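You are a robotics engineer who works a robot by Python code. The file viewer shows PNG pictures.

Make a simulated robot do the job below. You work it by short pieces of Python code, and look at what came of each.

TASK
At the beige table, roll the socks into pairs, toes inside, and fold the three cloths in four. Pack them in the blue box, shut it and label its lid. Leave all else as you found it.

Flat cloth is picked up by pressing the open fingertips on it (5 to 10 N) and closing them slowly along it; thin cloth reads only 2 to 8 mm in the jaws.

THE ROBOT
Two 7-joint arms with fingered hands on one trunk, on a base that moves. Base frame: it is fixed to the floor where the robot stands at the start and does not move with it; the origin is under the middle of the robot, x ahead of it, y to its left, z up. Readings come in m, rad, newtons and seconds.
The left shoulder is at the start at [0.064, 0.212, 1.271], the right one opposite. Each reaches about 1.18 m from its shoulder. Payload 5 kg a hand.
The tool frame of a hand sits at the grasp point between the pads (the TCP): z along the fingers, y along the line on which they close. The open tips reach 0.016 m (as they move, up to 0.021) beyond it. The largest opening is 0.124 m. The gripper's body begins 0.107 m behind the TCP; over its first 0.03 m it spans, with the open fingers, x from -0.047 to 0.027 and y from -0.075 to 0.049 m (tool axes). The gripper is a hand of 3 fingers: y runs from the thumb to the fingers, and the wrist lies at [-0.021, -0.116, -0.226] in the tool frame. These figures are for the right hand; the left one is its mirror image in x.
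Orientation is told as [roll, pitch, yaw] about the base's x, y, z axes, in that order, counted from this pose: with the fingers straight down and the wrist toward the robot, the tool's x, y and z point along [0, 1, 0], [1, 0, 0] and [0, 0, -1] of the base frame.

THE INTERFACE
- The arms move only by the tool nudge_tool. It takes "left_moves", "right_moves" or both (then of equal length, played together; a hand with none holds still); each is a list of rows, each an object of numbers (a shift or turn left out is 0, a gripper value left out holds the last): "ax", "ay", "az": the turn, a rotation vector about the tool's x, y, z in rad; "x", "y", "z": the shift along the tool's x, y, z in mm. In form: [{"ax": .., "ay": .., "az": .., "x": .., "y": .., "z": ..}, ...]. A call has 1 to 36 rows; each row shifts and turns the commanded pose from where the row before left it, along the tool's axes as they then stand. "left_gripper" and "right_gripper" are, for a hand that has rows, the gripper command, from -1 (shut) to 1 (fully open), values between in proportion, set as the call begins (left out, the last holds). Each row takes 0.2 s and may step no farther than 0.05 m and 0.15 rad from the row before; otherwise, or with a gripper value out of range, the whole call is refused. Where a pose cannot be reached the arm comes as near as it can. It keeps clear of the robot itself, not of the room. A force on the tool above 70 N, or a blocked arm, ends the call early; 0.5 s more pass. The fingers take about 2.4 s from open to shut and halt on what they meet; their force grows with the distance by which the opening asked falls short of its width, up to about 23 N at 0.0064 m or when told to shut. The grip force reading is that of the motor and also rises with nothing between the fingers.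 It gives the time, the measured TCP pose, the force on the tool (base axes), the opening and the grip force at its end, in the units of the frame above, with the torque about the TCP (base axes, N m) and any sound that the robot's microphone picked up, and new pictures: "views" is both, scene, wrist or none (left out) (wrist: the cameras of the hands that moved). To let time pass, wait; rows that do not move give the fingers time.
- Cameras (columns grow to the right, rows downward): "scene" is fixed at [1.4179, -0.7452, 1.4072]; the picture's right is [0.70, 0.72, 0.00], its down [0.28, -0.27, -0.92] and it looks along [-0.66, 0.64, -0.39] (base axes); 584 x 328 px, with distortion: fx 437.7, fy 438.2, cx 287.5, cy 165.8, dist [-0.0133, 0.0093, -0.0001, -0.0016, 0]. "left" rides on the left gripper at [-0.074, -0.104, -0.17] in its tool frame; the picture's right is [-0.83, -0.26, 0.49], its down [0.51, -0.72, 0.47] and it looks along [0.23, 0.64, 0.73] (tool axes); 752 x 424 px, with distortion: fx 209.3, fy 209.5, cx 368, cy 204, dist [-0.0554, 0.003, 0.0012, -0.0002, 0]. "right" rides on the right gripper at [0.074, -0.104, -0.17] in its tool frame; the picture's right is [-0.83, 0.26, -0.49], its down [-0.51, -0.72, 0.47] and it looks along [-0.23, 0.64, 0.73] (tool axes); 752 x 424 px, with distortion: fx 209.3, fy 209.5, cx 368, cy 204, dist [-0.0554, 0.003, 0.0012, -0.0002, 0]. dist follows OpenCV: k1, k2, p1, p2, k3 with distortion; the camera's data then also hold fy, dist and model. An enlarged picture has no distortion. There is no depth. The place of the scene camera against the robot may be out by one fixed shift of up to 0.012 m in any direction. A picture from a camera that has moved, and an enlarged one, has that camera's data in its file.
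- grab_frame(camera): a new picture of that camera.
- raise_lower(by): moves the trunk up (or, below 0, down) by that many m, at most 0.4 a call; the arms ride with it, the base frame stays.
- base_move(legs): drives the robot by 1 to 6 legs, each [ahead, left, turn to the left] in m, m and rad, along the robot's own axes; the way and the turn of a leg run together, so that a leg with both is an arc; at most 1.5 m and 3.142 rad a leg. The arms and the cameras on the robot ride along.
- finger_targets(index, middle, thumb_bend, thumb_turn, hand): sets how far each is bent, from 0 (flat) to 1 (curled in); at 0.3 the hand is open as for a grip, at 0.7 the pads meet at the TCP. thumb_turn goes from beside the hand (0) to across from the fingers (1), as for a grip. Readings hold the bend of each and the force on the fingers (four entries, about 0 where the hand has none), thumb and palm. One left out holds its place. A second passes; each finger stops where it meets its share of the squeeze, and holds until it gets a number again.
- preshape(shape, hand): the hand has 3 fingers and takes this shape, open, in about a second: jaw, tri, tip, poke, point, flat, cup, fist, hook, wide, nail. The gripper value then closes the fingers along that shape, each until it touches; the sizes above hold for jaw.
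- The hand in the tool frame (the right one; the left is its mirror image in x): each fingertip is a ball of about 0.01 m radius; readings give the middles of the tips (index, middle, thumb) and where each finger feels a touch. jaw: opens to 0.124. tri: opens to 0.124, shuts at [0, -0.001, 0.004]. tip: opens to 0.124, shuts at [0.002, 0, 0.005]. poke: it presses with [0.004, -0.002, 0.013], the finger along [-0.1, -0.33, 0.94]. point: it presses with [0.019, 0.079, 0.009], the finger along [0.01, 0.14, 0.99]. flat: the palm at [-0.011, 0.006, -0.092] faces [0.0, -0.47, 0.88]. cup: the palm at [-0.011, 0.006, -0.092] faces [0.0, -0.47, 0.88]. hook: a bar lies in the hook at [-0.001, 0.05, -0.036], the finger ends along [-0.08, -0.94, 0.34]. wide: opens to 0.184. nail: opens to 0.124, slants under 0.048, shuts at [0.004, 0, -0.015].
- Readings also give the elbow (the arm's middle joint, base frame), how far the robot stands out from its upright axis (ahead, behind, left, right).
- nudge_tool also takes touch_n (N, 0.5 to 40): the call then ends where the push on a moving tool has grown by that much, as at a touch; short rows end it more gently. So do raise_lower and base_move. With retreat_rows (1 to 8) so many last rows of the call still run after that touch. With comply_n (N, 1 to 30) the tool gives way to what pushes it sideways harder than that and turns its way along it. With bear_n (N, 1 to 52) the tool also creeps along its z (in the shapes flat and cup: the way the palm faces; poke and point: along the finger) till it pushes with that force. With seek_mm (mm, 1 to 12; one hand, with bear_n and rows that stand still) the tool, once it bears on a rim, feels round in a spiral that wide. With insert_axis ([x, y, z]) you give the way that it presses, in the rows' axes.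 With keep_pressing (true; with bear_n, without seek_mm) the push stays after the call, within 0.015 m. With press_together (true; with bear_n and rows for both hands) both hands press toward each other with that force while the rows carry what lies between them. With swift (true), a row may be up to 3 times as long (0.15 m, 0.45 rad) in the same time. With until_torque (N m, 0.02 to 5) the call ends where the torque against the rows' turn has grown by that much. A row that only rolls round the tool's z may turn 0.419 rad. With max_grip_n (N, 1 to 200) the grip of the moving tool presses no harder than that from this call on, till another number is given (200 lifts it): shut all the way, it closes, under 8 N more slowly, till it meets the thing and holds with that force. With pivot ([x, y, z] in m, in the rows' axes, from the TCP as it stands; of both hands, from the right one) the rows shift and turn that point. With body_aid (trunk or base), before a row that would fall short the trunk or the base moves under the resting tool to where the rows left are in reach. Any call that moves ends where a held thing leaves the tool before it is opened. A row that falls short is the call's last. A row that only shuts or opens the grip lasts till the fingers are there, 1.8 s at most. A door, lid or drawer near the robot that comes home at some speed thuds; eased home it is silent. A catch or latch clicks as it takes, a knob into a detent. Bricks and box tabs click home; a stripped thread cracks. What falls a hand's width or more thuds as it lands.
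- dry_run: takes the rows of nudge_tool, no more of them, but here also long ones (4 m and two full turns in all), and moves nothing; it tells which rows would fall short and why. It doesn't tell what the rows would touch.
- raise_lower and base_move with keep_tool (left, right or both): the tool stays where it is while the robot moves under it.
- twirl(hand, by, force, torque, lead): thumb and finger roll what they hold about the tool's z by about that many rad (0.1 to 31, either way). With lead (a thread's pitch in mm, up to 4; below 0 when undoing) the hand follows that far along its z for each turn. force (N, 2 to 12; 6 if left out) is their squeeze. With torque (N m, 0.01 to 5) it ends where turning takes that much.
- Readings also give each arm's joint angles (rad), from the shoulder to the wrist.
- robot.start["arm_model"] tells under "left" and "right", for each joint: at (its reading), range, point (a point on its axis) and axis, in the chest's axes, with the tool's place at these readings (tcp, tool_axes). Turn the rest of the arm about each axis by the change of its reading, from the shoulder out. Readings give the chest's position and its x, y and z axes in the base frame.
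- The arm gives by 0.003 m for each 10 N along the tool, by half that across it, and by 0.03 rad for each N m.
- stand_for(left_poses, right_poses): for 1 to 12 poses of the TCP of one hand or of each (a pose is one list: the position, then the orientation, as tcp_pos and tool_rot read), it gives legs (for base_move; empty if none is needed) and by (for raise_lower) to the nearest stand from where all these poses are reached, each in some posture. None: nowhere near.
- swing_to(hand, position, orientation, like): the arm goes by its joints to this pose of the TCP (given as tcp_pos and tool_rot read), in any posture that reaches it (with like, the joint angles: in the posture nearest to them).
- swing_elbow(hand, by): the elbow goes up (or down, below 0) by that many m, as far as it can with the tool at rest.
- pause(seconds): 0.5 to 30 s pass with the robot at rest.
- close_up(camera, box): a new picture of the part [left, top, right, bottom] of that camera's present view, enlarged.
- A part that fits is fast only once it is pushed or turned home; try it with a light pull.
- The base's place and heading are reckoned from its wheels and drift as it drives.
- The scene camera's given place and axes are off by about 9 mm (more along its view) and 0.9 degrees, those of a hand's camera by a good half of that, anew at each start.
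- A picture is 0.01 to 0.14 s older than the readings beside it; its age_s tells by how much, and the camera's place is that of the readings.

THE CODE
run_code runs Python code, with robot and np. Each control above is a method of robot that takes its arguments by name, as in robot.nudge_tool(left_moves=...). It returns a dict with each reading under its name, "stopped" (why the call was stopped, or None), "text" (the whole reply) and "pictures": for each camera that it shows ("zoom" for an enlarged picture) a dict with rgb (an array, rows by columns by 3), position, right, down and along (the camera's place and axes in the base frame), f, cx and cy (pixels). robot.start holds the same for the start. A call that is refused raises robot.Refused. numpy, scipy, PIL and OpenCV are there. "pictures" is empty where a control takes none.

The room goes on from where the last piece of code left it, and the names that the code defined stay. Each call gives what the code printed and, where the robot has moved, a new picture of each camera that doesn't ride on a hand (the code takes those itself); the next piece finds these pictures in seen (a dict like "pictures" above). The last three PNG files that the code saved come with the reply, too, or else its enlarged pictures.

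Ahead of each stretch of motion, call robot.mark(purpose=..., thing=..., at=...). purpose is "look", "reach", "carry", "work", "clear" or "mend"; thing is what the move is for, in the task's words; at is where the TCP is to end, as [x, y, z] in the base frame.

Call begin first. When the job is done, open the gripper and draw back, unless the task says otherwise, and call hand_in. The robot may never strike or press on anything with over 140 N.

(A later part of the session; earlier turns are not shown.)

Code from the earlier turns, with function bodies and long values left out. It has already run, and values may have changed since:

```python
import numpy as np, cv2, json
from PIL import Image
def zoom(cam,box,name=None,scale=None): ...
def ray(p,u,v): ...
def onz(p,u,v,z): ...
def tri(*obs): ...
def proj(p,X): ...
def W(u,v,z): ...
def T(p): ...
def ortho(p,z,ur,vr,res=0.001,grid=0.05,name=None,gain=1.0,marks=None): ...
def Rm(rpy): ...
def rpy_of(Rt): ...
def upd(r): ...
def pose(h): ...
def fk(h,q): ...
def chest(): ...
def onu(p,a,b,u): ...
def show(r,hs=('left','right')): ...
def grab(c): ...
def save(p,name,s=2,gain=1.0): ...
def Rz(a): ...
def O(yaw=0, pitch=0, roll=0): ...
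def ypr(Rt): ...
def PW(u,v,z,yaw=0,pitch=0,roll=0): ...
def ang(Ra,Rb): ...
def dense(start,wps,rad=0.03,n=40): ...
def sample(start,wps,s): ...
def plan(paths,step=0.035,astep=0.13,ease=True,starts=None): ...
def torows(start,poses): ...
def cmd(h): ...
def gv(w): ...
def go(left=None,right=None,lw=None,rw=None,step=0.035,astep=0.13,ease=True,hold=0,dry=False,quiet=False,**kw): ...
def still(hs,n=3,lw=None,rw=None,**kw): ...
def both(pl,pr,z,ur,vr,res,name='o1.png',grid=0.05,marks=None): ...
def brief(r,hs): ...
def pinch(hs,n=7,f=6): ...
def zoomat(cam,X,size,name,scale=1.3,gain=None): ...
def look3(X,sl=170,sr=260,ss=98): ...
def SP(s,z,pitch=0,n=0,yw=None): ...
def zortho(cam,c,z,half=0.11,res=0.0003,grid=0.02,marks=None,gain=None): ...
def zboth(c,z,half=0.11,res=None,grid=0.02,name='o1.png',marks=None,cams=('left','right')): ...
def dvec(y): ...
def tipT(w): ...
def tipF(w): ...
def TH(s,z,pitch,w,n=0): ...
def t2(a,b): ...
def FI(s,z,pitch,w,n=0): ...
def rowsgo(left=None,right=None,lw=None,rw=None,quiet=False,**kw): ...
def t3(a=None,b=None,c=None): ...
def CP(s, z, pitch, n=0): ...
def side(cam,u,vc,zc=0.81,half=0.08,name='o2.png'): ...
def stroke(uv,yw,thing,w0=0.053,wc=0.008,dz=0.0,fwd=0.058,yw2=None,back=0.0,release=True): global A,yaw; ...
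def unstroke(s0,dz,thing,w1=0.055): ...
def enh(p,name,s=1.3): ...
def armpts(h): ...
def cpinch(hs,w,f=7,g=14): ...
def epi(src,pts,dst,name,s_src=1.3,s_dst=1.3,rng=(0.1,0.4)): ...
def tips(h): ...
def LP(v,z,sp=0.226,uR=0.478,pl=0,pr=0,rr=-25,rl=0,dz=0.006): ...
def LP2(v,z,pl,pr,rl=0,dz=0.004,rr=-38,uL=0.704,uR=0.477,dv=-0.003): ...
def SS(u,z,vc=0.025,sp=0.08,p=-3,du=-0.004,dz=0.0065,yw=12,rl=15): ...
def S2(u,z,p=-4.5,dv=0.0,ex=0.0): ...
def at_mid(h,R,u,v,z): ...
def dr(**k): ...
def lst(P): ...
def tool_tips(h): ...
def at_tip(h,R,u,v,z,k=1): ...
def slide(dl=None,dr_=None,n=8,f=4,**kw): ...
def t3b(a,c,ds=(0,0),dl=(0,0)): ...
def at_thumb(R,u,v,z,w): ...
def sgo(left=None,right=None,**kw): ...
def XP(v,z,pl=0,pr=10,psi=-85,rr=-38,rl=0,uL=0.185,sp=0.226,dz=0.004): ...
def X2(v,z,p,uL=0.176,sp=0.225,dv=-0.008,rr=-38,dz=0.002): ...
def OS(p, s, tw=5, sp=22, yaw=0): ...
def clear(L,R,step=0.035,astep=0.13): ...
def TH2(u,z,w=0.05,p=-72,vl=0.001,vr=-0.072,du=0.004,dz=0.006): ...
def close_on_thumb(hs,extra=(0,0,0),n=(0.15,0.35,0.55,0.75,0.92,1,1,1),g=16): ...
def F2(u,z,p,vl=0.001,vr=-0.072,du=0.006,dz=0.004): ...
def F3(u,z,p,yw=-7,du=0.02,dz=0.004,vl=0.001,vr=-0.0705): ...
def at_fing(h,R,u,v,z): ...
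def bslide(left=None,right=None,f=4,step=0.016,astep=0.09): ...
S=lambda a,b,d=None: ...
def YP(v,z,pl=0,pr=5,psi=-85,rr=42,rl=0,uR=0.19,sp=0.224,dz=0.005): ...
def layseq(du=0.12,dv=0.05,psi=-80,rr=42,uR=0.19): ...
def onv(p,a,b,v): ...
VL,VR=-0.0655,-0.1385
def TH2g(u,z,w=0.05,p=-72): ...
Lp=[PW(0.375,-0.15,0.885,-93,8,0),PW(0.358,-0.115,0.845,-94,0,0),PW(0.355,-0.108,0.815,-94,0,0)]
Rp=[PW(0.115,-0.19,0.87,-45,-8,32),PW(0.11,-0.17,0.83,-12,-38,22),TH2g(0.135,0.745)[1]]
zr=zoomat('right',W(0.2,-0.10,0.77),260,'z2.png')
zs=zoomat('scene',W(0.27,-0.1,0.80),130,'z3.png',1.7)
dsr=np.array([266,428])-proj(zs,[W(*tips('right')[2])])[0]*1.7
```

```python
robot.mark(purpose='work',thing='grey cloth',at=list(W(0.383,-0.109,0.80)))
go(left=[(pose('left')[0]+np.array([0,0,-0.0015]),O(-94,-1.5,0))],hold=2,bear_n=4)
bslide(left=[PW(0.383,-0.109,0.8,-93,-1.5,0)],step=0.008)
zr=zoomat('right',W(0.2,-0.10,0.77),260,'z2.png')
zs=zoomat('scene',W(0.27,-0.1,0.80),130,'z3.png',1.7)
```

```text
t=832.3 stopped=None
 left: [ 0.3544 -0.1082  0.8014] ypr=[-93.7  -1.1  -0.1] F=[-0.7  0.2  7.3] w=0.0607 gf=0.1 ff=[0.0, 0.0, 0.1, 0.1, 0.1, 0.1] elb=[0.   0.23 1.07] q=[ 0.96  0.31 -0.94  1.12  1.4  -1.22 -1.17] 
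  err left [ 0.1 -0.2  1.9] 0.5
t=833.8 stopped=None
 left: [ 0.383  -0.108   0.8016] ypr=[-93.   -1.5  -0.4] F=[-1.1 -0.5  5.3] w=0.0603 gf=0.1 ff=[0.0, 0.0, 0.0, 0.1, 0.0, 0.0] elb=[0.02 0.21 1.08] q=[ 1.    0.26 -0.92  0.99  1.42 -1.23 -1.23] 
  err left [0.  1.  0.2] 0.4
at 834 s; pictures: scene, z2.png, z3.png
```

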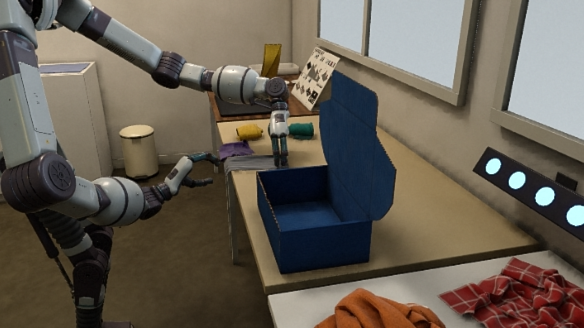

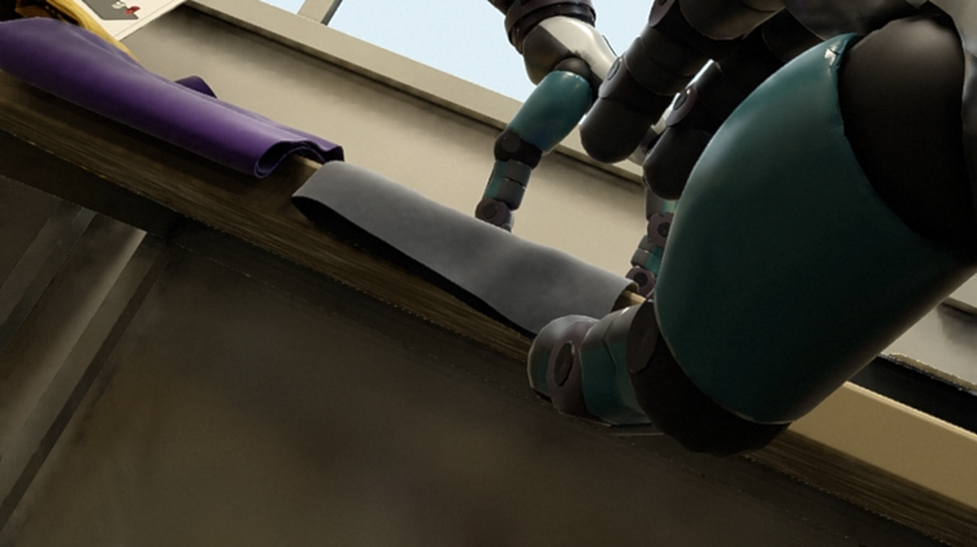

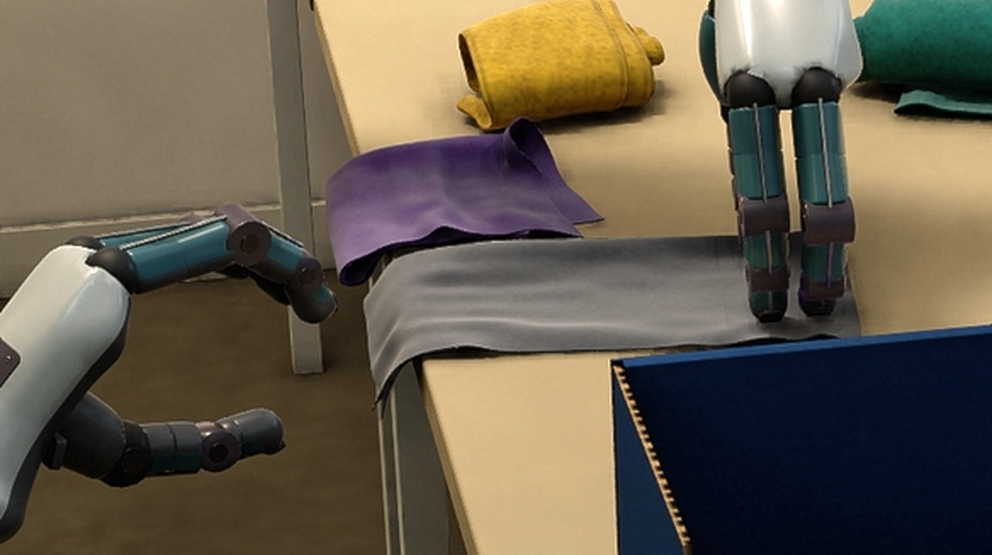

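```python
Lp=[PW(0.38,-0.108,0.835,-92,-1.5,0),PW(0.30,-0.08,0.89,-60,-8,-5)]
Lp2=[PW(0.19,-0.055,0.89,-28,-30,-10),PW(0.135,-0.055,0.84,-18,-55,-10),TH2g(0.125,0.745)[0]]
print(dr(left=Lp+Lp2)); print(clear(Lp+Lp2,[pose('right')]*5))
robot.mark(purpose='reach',thing='grey cloth',at=list(Lp2[-1][0]))
sgo(left=Lp,lw=0.05)
Image.fromarray(zortho('left',(0.30,-0.10),0.787,0.15,0.0004)).save('o1.png')
```

```text
18 rows: every row is in reach
[np.float64(0.252), np.float64(0.247), np.float64(0.235), np.float64(0.224), np.float64(0.214), np.float64(0.207), np.float64(0.193), np.float64(0.179), np.float64(0.167), np.float64(0.157), np.float64(0.149), np.float64(0.137), np.float64(0.124), np.float64(0.111), np.float64(0.102), np.float64(0.086), np.float64(0.074), np.float64(0.07)]
t=836.2 stopped=None
 left: [ 0.3009 -0.0799  0.8879] ypr=[-60.1  -8.6  -5. ] F=[ 0.4 -0.  -0.1] w=0.0496 gf=0.1 ff=[0.0, 0.1, 0.0, 0.0, 0.0, 0.0] elb=[-0.08  0.34  1.04] q=[ 0.77  0.55 -0.8   1.66  1.16 -1.01 -0.38] 
  err left [ 0.9  0.1 -2.1] 0.6
at 836 s; pictures: scene, o1.png
```

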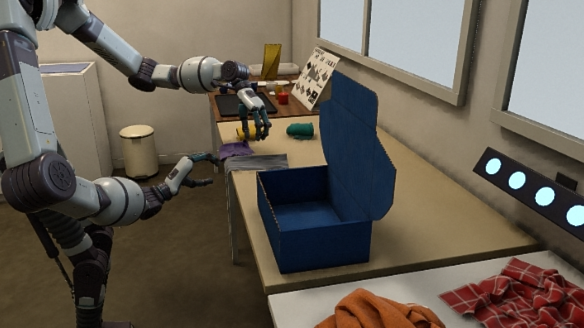

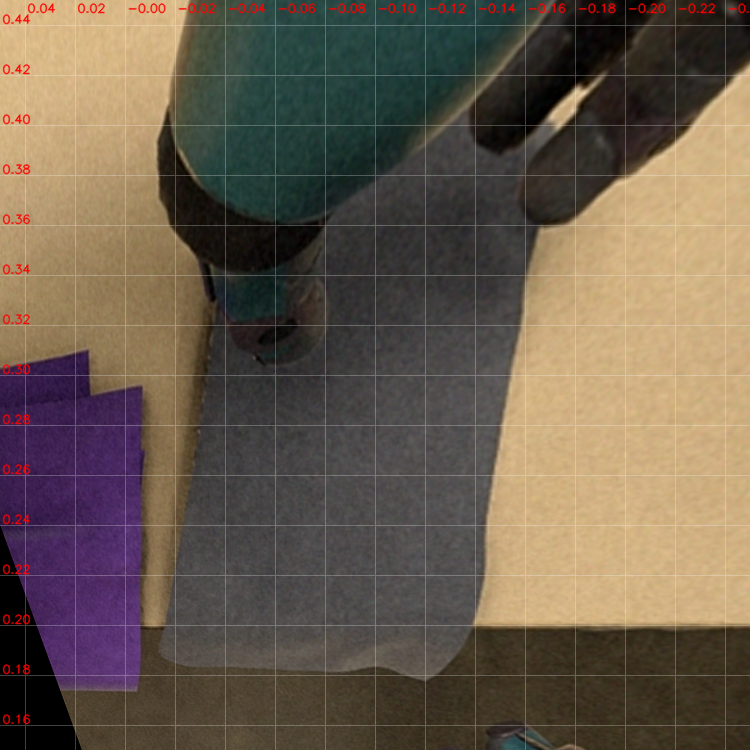

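```python
VL,VR=-0.043,-0.119
Lp2=[PW(0.19,-0.04,0.885,-28,-30,-10),PW(0.14,-0.035,0.835,-18,-55,-10),TH2g(0.145,0.738)[0]]
R0_=pose('right'); Rt=TH2g(0.145,0.738)[1]
Rp2=[R0_,(R0_[0]*0.6+Rt[0]*0.4,R0_[1]),Rt]
print(clear(Lp2,Rp2))
sgo(left=Lp2,right=Rp2)
print(tips('left'),tips('right'))
zl,zr,zs=look3(W(0.185,-0.08,0.765),240,240,100)
```

```text
[np.float64(0.198), np.float64(0.184), np.float64(0.172), np.float64(0.162), np.float64(0.155), np.float64(0.146), np.float64(0.132), np.float64(0.121), np.float64(0.111), np.float64(0.095), np.float64(0.079), np.float64(0.072)]
t=839.1 stopped=None
 left: [ 0.1557 -0.0454  0.7795] ypr=[-16.1 -71.6  -6.5] F=[ 1.3  1.1 -0.1] w=0.0496 gf=0.1 ff=[0.0, 0.1, 0.0, 0.0, 0.1, 0.1] elb=[-0.44  0.22  0.92] q=[-0.13  0.26 -0.4   1.6   0.18  0.66 -0.01]
 right: [ 0.1532 -0.1172  0.7734] ypr=[ 16.3 -71.3   6.5] F=[ 2.2 -0.6  2.9] w=0.0474 gf=0.0 ff=[0.0, 0.1, 0.1, 0.1, 0.1, 0.1] elb=[-0.26 -0.56  0.97] q=[ 0.34  0.61 -1.25  1.58 -1.94 -1.06  2.46] 
  err left [-1.9 -0.3  0.3] 0.3
  err right [-0.4 -0.2  0.2] 0.2
[[ 0.1682 -0.0585  0.8111]
 [ 0.1761 -0.0358  0.8106]
 [ 0.1473 -0.0437  0.7438]] [[ 0.164  -0.104   0.804 ]
 [ 0.1742 -0.1272  0.8029]
 [ 0.1461 -0.1188  0.7383]]
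at 839 s; pictures: scene, z1.png, z2.png, z3.png
```

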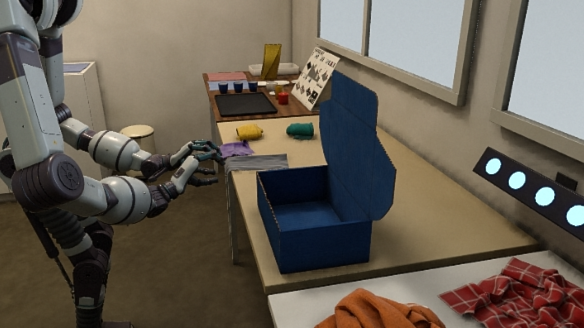

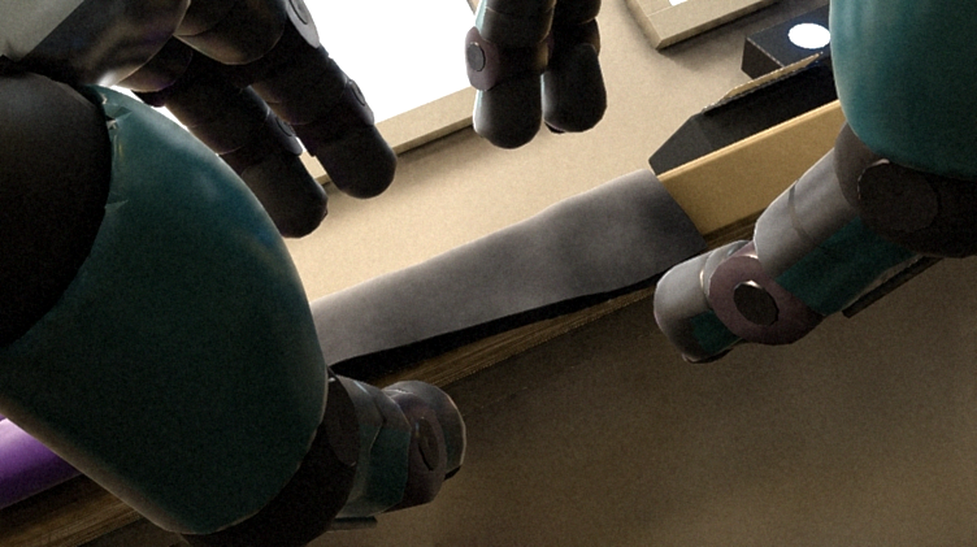

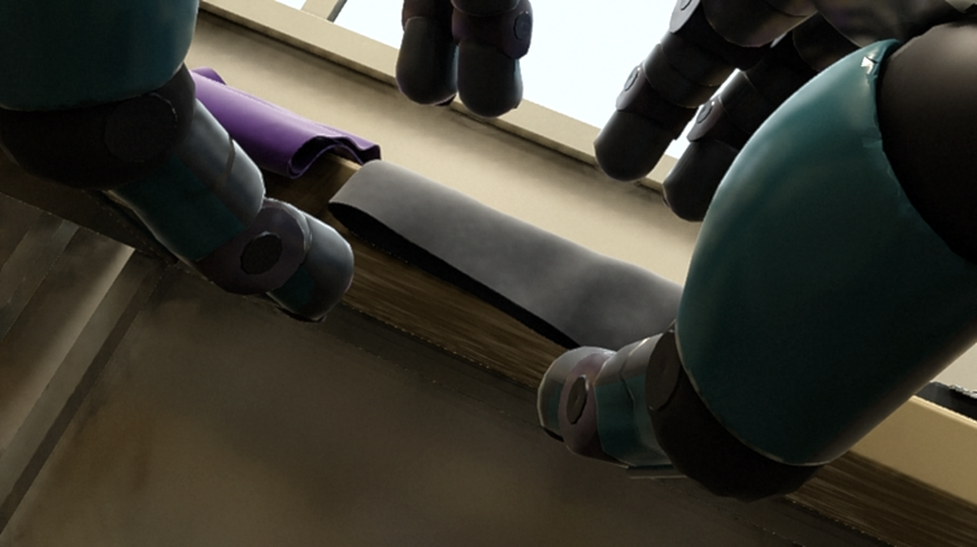

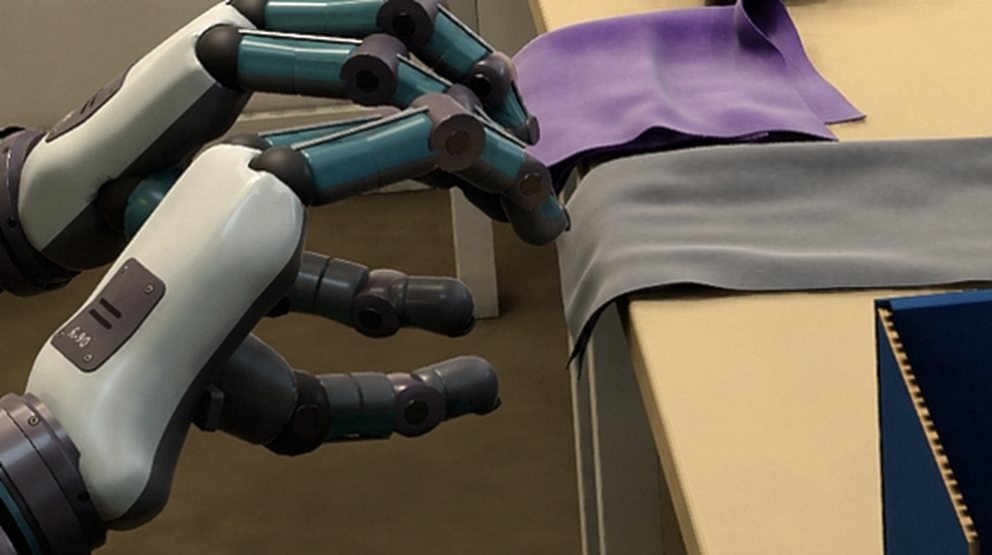

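```python
dsr=np.array([480,382])-proj(zs,[W(*tips('right')[2])])[0]*1.7; print(dsr)
print('open corner',t3((706,248),None,(570-dsr[0],365-dsr[1])))
for px in [(330,203),(440,258),(570,342)]:
    print('R',[T(onu(zr,px[0]/1.3,px[1]/1.3,u)).round(4) for u in (0.175,0.185)])
for px in [(335,365),(480,318),(600,293),(706,248)]:
    print('L',[T(onu(zl,px[0]/1.3,px[1]/1.3,u)).round(4) for u in (0.175,0.185)])
print('table lower edge',T(onu(zl,770/1.3,210/1.3,0.205)),'upper',T(onu(zl,770/1.3,128/1.3,0.205)))
print('R table',T(onu(zr,950/1.3,410/1.3,0.203)),T(onu(zr,900/1.3,480/1.3,0.203)))
```

```text
[ 74.6733 -19.9049]
open corner (array([ 0.1775, -0.1381,  0.7476]), [0.0024, 0.0024])
R [array([ 0.175 , -0.0297,  0.7622]), array([ 0.185 , -0.0257,  0.7635])]
R [array([ 0.175 , -0.0657,  0.76  ]), array([ 0.185 , -0.0633,  0.7611])]
R [array([ 0.175 , -0.1082,  0.7528]), array([ 0.185 , -0.1077,  0.7537])]
L [array([ 0.175 , -0.032 ,  0.7554]), array([ 0.185 , -0.0316,  0.7563])]
L [array([ 0.175 , -0.0727,  0.7519]), array([ 0.185 , -0.0741,  0.7526])]
L [array([ 0.175 , -0.1056,  0.7455]), array([ 0.185 , -0.1084,  0.7459])]
L [array([ 0.175 , -0.1382,  0.7453]), array([ 0.185 , -0.1424,  0.7457])]
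table lower edge [ 0.205  -0.1757  0.7493] upper [ 0.205  -0.1909  0.7729]
R table [ 0.203  -0.2193  0.7799] [ 0.203  -0.21    0.7557]
at 839 s; pictures: none, as the robot has not moved
```

```python
for cam,z in (('L',zl),('R',zr)):
    for h in ('left','right'):
        print(cam,h,(proj(z,[W(*t) for t in tips(h)])*1.3).round(0).tolist())
def F3g(u,z,p,yw=0,dv=0,du=0.008,dz=0.004): return F3(u,z,p,yw=yw,du=du,dz=dz,vl=VL-0.002+dv,vr=VR+0.002+dv)
sq=[TH2g(0.19,0.735),TH2g(0.188,0.755),TH2g(0.180,0.772),F3g(0.185,0.785,-72),F3g(0.205,0.845,-54,-3,-0.004),F3g(0.245,0.88,-30,-6,-0.01),F3g(0.30,0.892,-3,-9,-0.018,0.012),F3g(0.345,0.868,16,-9,-0.026,0.012),F3g(0.392,0.815,32,-9,-0.033,0.012)]
print(dr(left=[s[0] for s in sq],right=[s[1] for s in sq])); print(min(clear([s[0] for s in sq],[s[1] for s in sq])))
```

```text
L left [[349.0, 138.0], [279.0, 176.0], [392.0, 386.0]]
L right [[505.0, 96.0], [573.0, 84.0], [693.0, 282.0]]
R left [[492.0, 85.0], [427.0, 70.0], [310.0, 262.0]]
R right [[627.0, 157.0], [698.0, 201.0], [585.0, 408.0]]
19 rows: every row is in reach
0.072
at 839 s; pictures: scene
```

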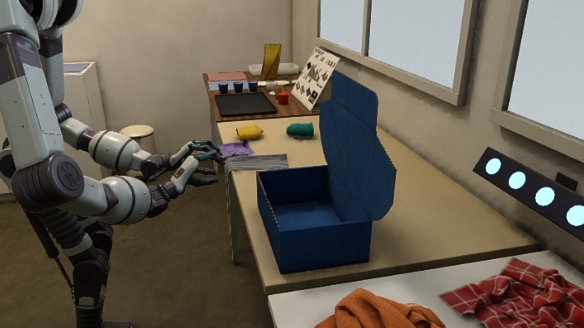

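```python
sq=[TH2g(0.189,0.735),TH2g(0.189,0.752),TH2g(0.185,0.765),TH2g(0.181,0.772)]
robot.mark(purpose='reach',thing='grey cloth',at=list(sq[-1][1][0]))
sgo(left=[s[0] for s in sq],right=[s[1] for s in sq],step=0.012)
print(tips('left'),tips('right'))
zl,zr,zs=look3(W(0.185,-0.08,0.785),240,240,100)
```

```text
t=841.3 stopped=None
 left: [ 0.1947 -0.0444  0.8124] ypr=[-16.  -71.   -6.5] F=[ 1.2  1.3 -0.4] w=0.0496 gf=0.1 ff=[0.0, 0.0, 0.0, 0.0, 0.0, 0.0] elb=[-0.42  0.23  0.91] q=[-0.08  0.26 -0.38  1.65  0.2   0.55  0.  ]
 right: [ 0.1894 -0.1167  0.807 ] ypr=[ 15.1 -71.4   7.7] F=[ 2.3 -0.5  2.9] w=0.0474 gf=0.1 ff=[0.0, 0.0, 0.1, 0.0, 0.2, 0.1] elb=[-0.24 -0.56  0.98] q=[ 0.38  0.62 -1.22  1.62 -1.88 -1.    2.44] 
  err left [ 1.2  0.6 -0.8] 0.4
  err right [-0.1  0.3 -0.2] 0.2
[[ 0.2076 -0.0576  0.8438]
 [ 0.2154 -0.0349  0.8434]
 [ 0.186  -0.0426  0.7768]] [[ 0.2003 -0.1038  0.8377]
 [ 0.2105 -0.1269  0.8364]
 [ 0.1823 -0.1181  0.7719]]
at 841 s; pictures: scene, z1.png, z2.png, z3.png
```

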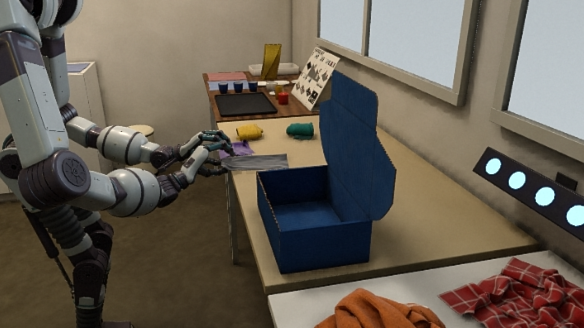

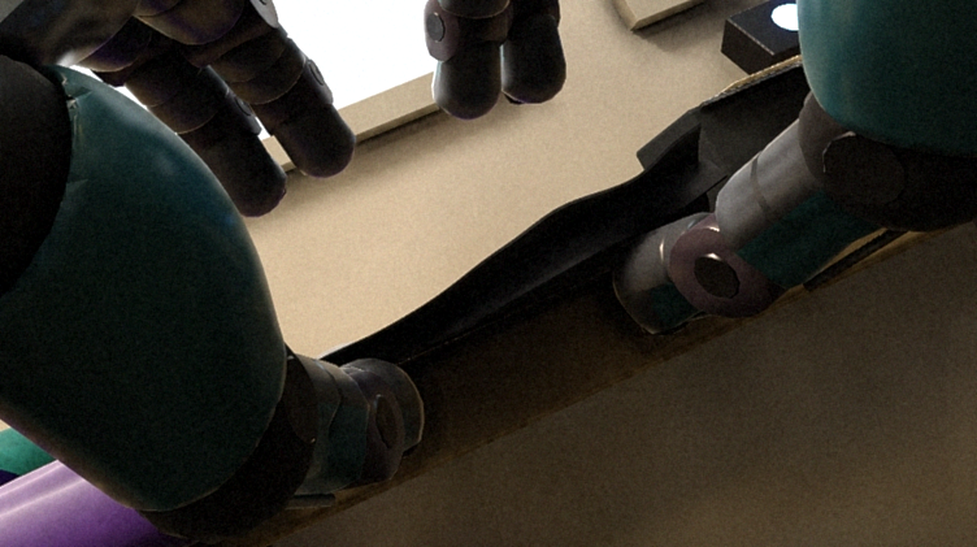

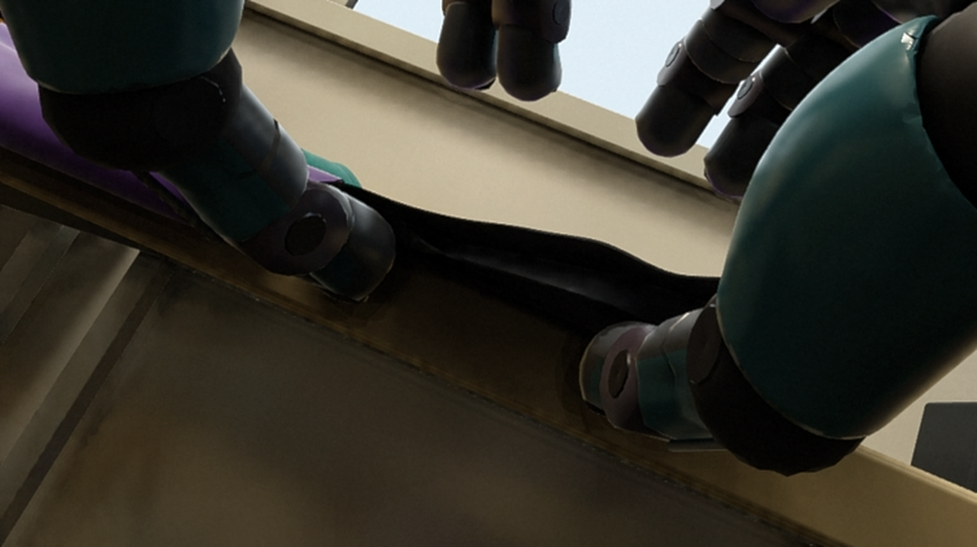

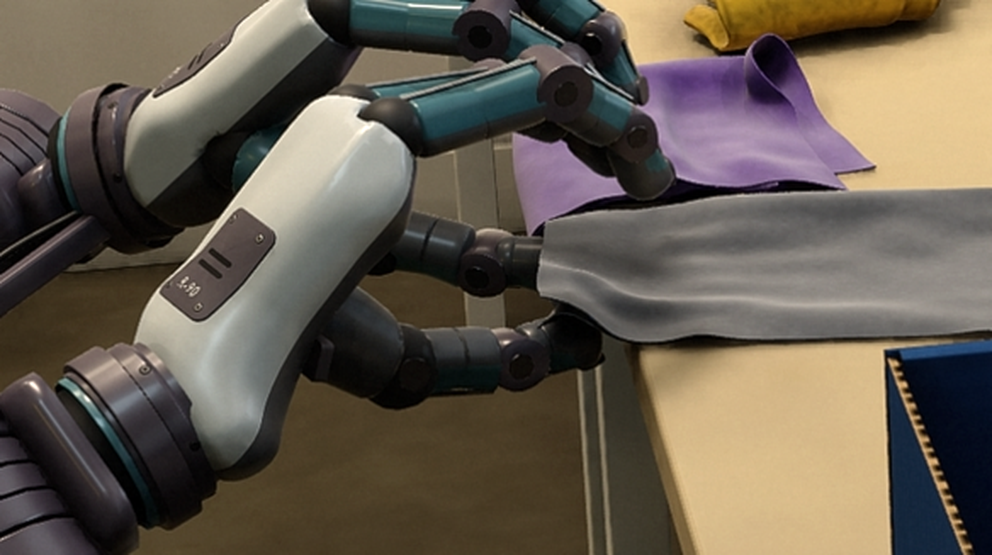

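```python
zl=zoomat('left',W(0.178,-0.125,0.785),110,'z1.png',gain=3.0)
zr=zoomat('right',W(0.18,-0.06,0.785),150,'z2.png',gain=3.0)
zs=zoomat('scene',W(0.195,-0.12,0.785),50,'z3.png',1.7,gain=2.0)
```

```text
at 841 s; pictures: z1.png, z2.png, z3.png
```

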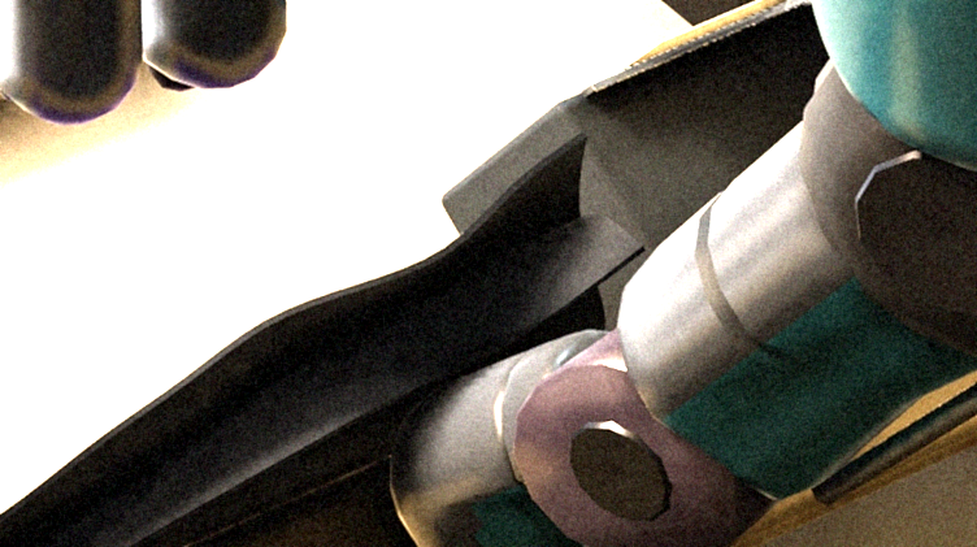

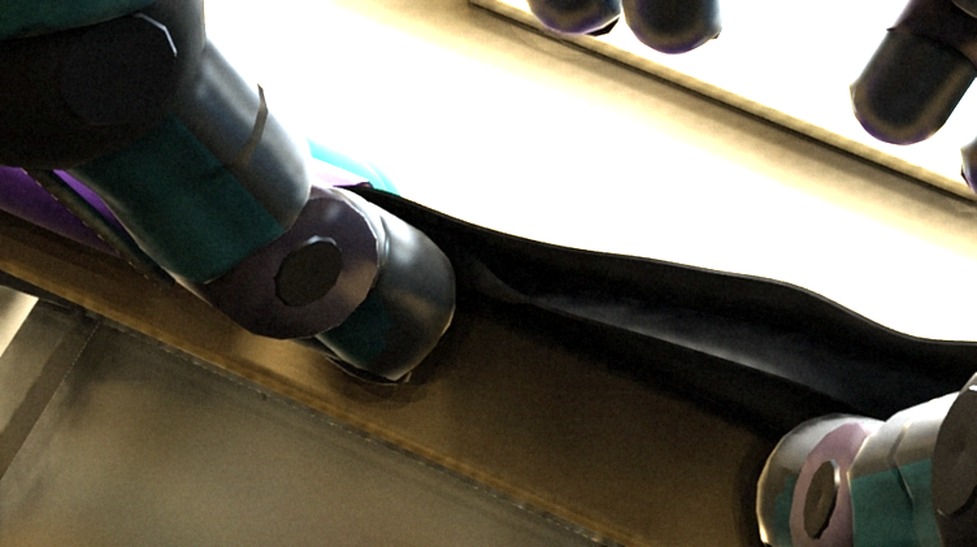

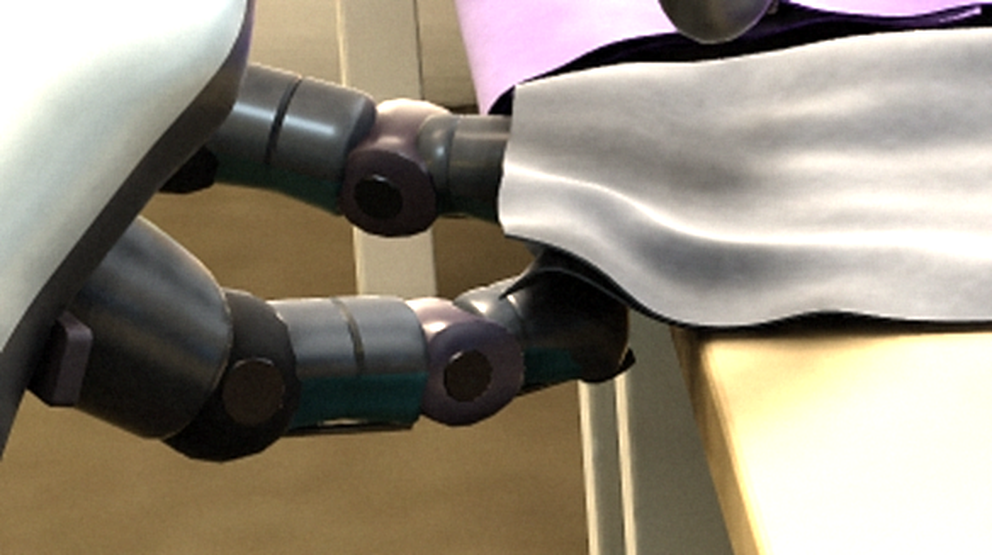

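```python
robot.mark(purpose='work',thing='grey cloth',at=list(W(0.184,-0.117,0.788)))
close_on_thumb(['left','right'],extra=(0.002,0,0.006))
print(tips('left'),tips('right'))
zl=zoomat('left',W(0.185,-0.10,0.79),170,'z1.png',gain=2.2)
zr=zoomat('right',W(0.185,-0.06,0.79),170,'z2.png',gain=2.2)
zs=zoomat('scene',W(0.215,-0.10,0.795),70,'z3.png',1.7,gain=1.5)
```

```text
t=843.4 stopped=None
 left: [ 0.1889 -0.0424  0.7937] ypr=[-16.  -71.   -6.6] F=[ 1.1  1.  -0.3] w=0.0 gf=8.9 ff=[0.0, 0.1, 0.0, 0.0, 0.0, 0.0] elb=[-0.42  0.23  0.91] q=[-0.08  0.26 -0.39  1.6   0.19  0.6   0.  ]
 right: [ 0.1843 -0.1189  0.7896] ypr=[ 15.1 -71.5   7.8] F=[ 2.5 -0.6  2.9] w=0.0 gf=3.0 ff=[0.0, 0.1, 0.0, 0.0, 0.0, 0.0] elb=[-0.24 -0.56  0.98] q=[ 0.38  0.61 -1.23  1.58 -1.91 -1.03  2.47] 
[[ 0.1937 -0.0531  0.7993]
 [ 0.2008 -0.0298  0.7947]
 [ 0.19   -0.043   0.781 ]] [[ 0.1876 -0.1074  0.7929]
 [ 0.1964 -0.1313  0.7896]
 [ 0.1843 -0.1177  0.7763]]
at 846 s; pictures: scene, z1.png, z2.png, z3.png
```

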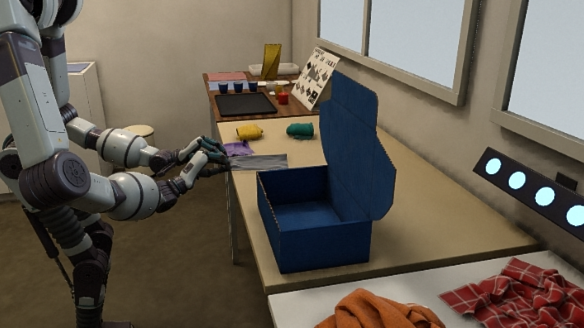

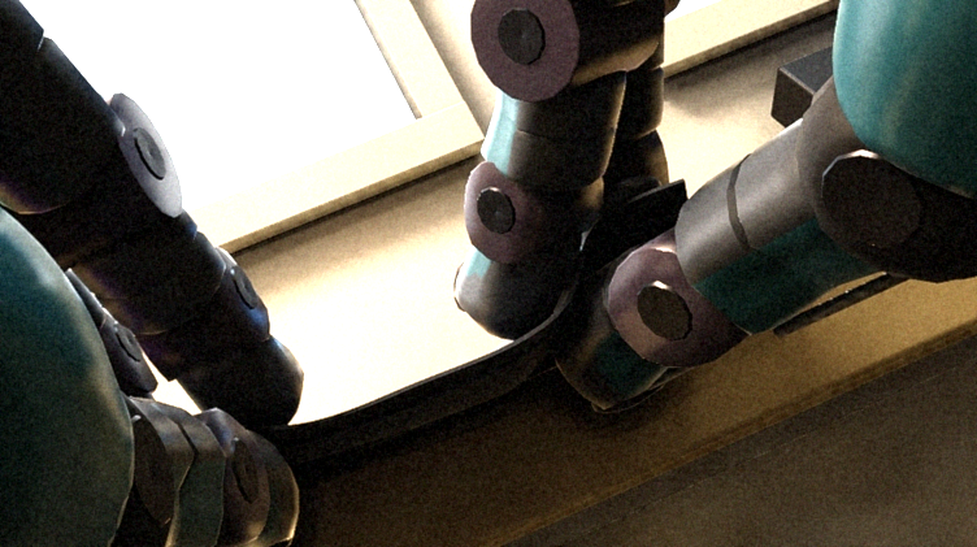

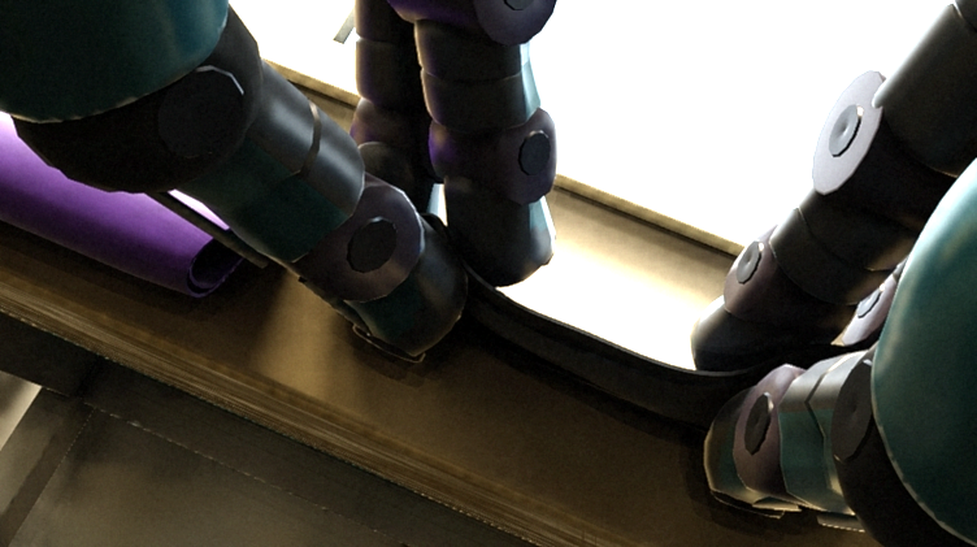

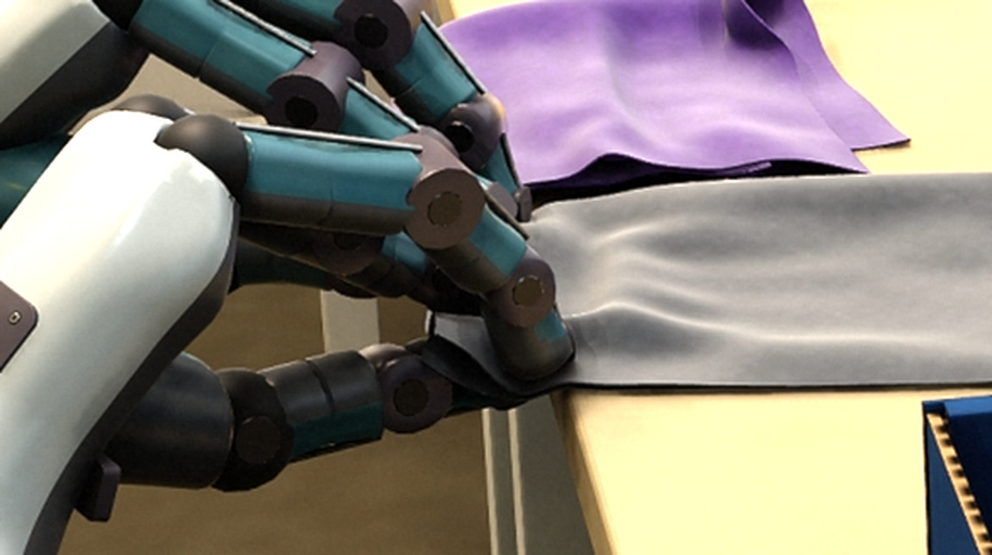

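```python
def G(u,z,p,yw,vr,du,dz=0.004): 
    return (W(u+du,vr+np.sqrt(0.0765**2-du**2),z+dz),OS(p,-1,yaw=yw)),(W(u,vr,z),OS(p,1,yaw=yw))
sq=[G(0.189,0.812,-68,-1,-0.119,0.005),G(0.205,0.845,-54,-3,-0.121,0.007),G(0.245,0.88,-30,-6,-0.127,0.010),G(0.298,0.892,-3,-9,-0.136,0.012),G(0.343,0.868,16,-9,-0.143,0.014)]
robot.mark(purpose='work',thing='grey cloth',at=list(W(0.39,-0.151,0.815)))
sgo(left=[s[0] for s in sq],right=[s[1] for s in sq],step=0.02,astep=0.11)
zboth((0.35,-0.10),0.783,0.12)
zs=zoomat('scene',W(0.34,-0.10,0.82),100,'z3.png',1.7,gain=1.3)
```

```text
t=850.6 stopped=None
 left: [ 0.3564 -0.0689  0.8727] ypr=[-14.5  15.9 -23.9] F=[ 0.9 -1.6  0. ] w=0.0 gf=16.4 ff=[0.0, 0.0, 0.0, 0.0, 0.0, 0.1] elb=[-0.07  0.2   0.99] q=[ 0.7   0.21 -0.41  1.46  0.68 -1.44  0.35]
 right: [ 0.3429 -0.1431  0.8679] ypr=[-3.8 16.1 23.4] F=[ 0.  -3.  -1.9] w=0.0 gf=16.3 ff=[0.1, 0.0, 0.0, 0.0, 0.1, 0.1] elb=[-0.03 -0.56  1.11] q=[ 0.98  0.62 -1.1   1.61  0.87 -1.07  1.14] 
  err left [-0.6 -1.2  0.7] 0.5
  err right [-0.1 -0.1 -0.1] 0.2
at 851 s; pictures: scene, o1.png, z3.png
```

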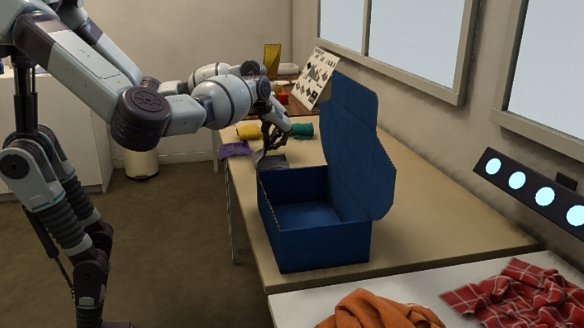

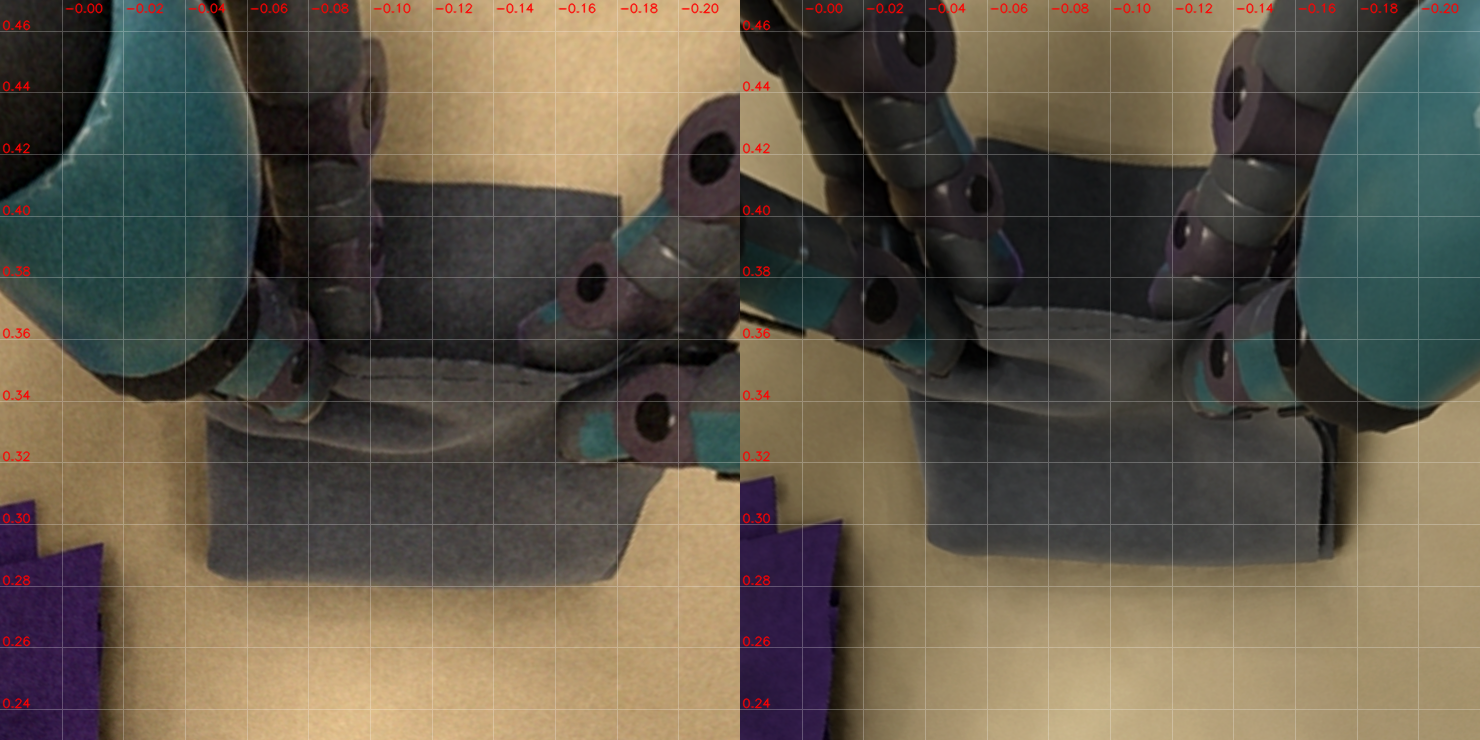

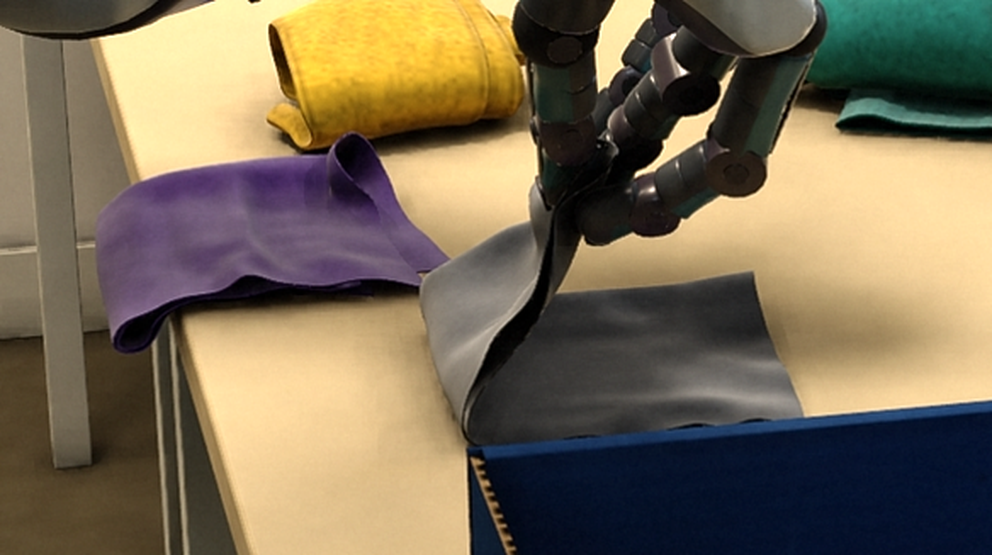

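```python
sq=[G(0.372,0.843,25,-7,-0.149,0.013),G(0.392,0.815,32,-6,-0.154,0.013)]
sgo(left=[s[0] for s in sq],right=[s[1] for s in sq],step=0.016,astep=0.09)
zboth((0.35,-0.11),0.79,0.11)
zs=zoomat('scene',W(0.36,-0.10,0.80),100,'z3.png',1.7,gain=1.3)
```

```text
t=852.9 stopped=None
 left: [ 0.4049 -0.0783  0.8185] ypr=[-11.8  31.7 -24.7] F=[ 0.9 -3.5  0.3] w=0.0 gf=16.0 ff=[0.0, 0.0, 0.0, 0.0, 0.0, 0.1] elb=[0.01 0.16 1.05] q=[ 0.92  0.12 -0.5   0.95  0.75 -1.46  0.35]
 right: [ 0.3912 -0.1536  0.8151] ypr=[-0.2 31.6 25.2] F=[-0.2 -1.6 -3.7] w=0.0 gf=16.0 ff=[0.1, 0.1, 0.1, 0.0, 0.0, 0.0] elb=[ 0.02 -0.49  1.11] q=[ 1.05  0.45 -1.09  1.14  1.2  -1.16  0.78] 
  err left [-0.1  0.3 -0.5] 0.4
  err right [-0.8  0.4  0.1] 0.3
at 856 s; pictures: scene, o1.png, z3.png
```

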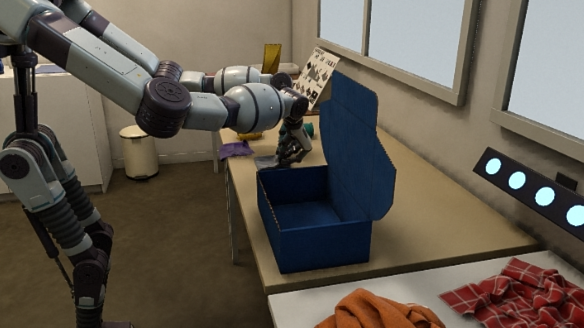

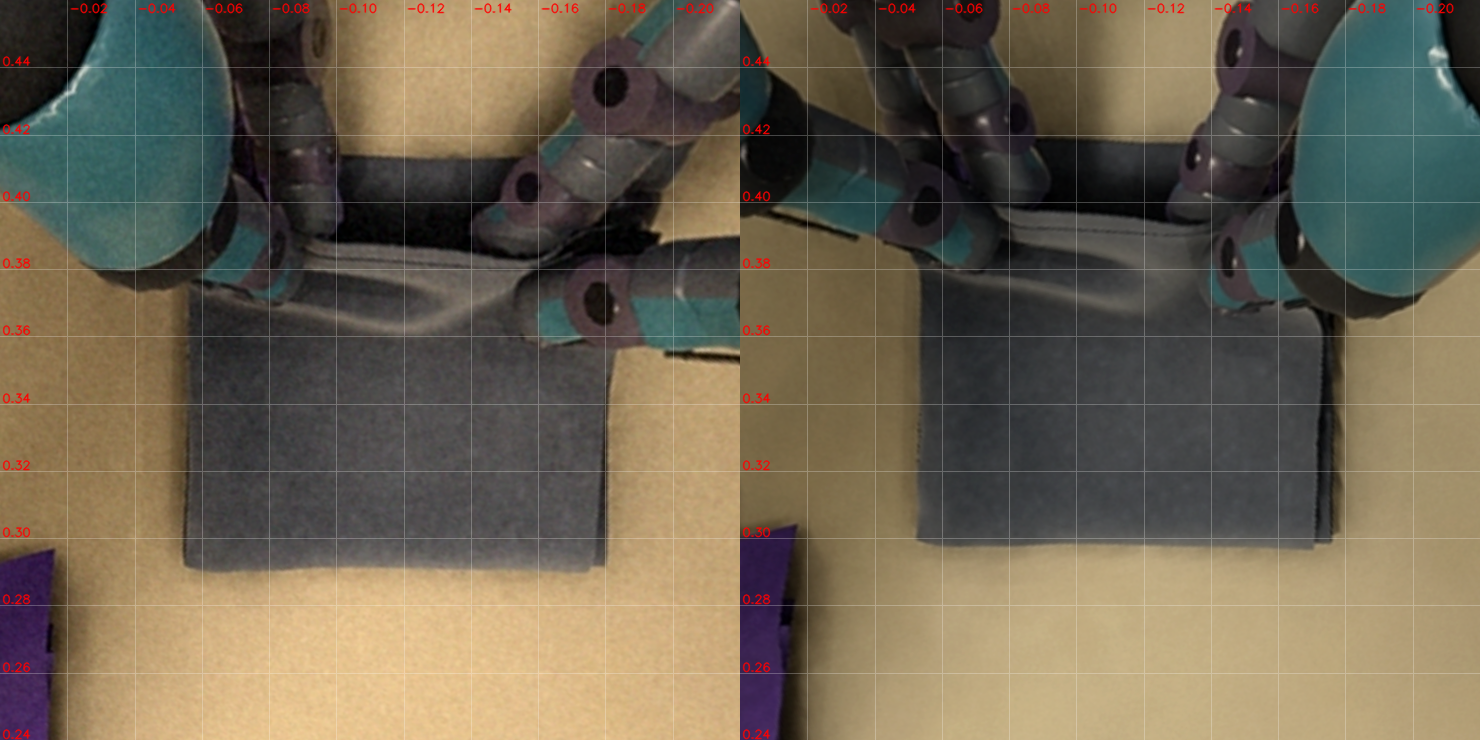

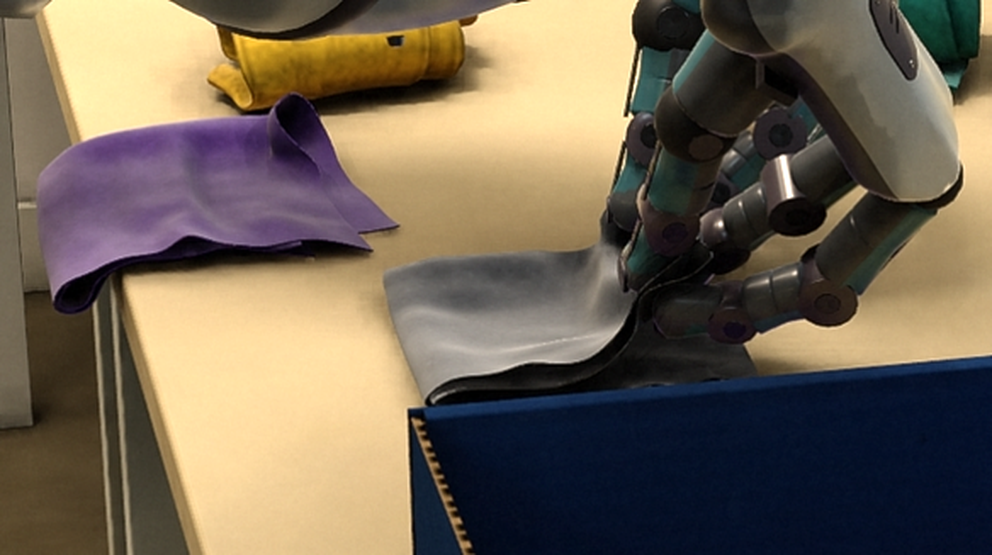

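```python
robot.mark(purpose='clear',thing='grey cloth',at=list(W(0.425,-0.16,0.88)))
still(['left','right'],2,lw=0.022,rw=0.022)
sq=[G(0.410,0.819,32,-6,-0.155,0.013),G(0.428,0.835,30,-6,-0.156,0.013),G(0.425,0.88,18,-6,-0.158,0.013)]
sgo(left=[s[0] for s in sq],right=[s[1] for s in sq],step=0.016,astep=0.09)
zboth((0.36,-0.11),0.79,0.11)
zs=zoomat('scene',W(0.36,-0.10,0.80),100,'z3.png',1.7,gain=1.3)
```

```text
t=857.4 stopped=None
 left: [ 0.4058 -0.0777  0.8184] ypr=[-11.8  31.8 -24.8] F=[ 0.7 -1.9 -0.1] w=0.0229 gf=0.1 ff=[0.1, 0.0, 0.0, 0.0, 0.0, 0.1] elb=[0.01 0.16 1.06] q=[ 0.92  0.12 -0.5   0.95  0.75 -1.46  0.35]
 right: [ 0.3916 -0.1539  0.8152] ypr=[-0.3 31.6 25.2] F=[-0.4 -3.3 -3. ] w=0.0211 gf=0.1 ff=[0.0, 0.1, 0.1, 0.0, 0.1, 0.1] elb=[ 0.02 -0.49  1.11] q=[ 1.05  0.45 -1.09  1.15  1.2  -1.16  0.78] 
t=859.3 stopped=None
 left: [ 0.4374 -0.0827  0.8843] ypr=[-11.3  17.8 -23.5] F=[ 0.6 -1.8 -0.2] w=0.0229 gf=0.0 ff=[0.1, 0.1, 0.0, 0.0, 0.0, 0.0] elb=[-0.    0.18  1.04] q=[ 0.89  0.16 -0.48  1.17  0.7  -1.37  0.37]
 right: [ 0.4256 -0.1582  0.8801] ypr=[-0.8 18.2 23.4] F=[-0.2 -2.9 -2.4] w=0.0207 gf=0.0 ff=[0.0, 0.1, 0.0, 0.1, 0.0, 0.1] elb=[ 0.01 -0.52  1.13] q=[ 1.09  0.52 -1.09  1.32  1.05 -1.07  0.88] 
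  err left [-0.6 -0.   0.3] 0.2
  err right [ 0.6 -0.2  0.1] 0.4
at 859 s; pictures: scene, o1.png, z3.png
```

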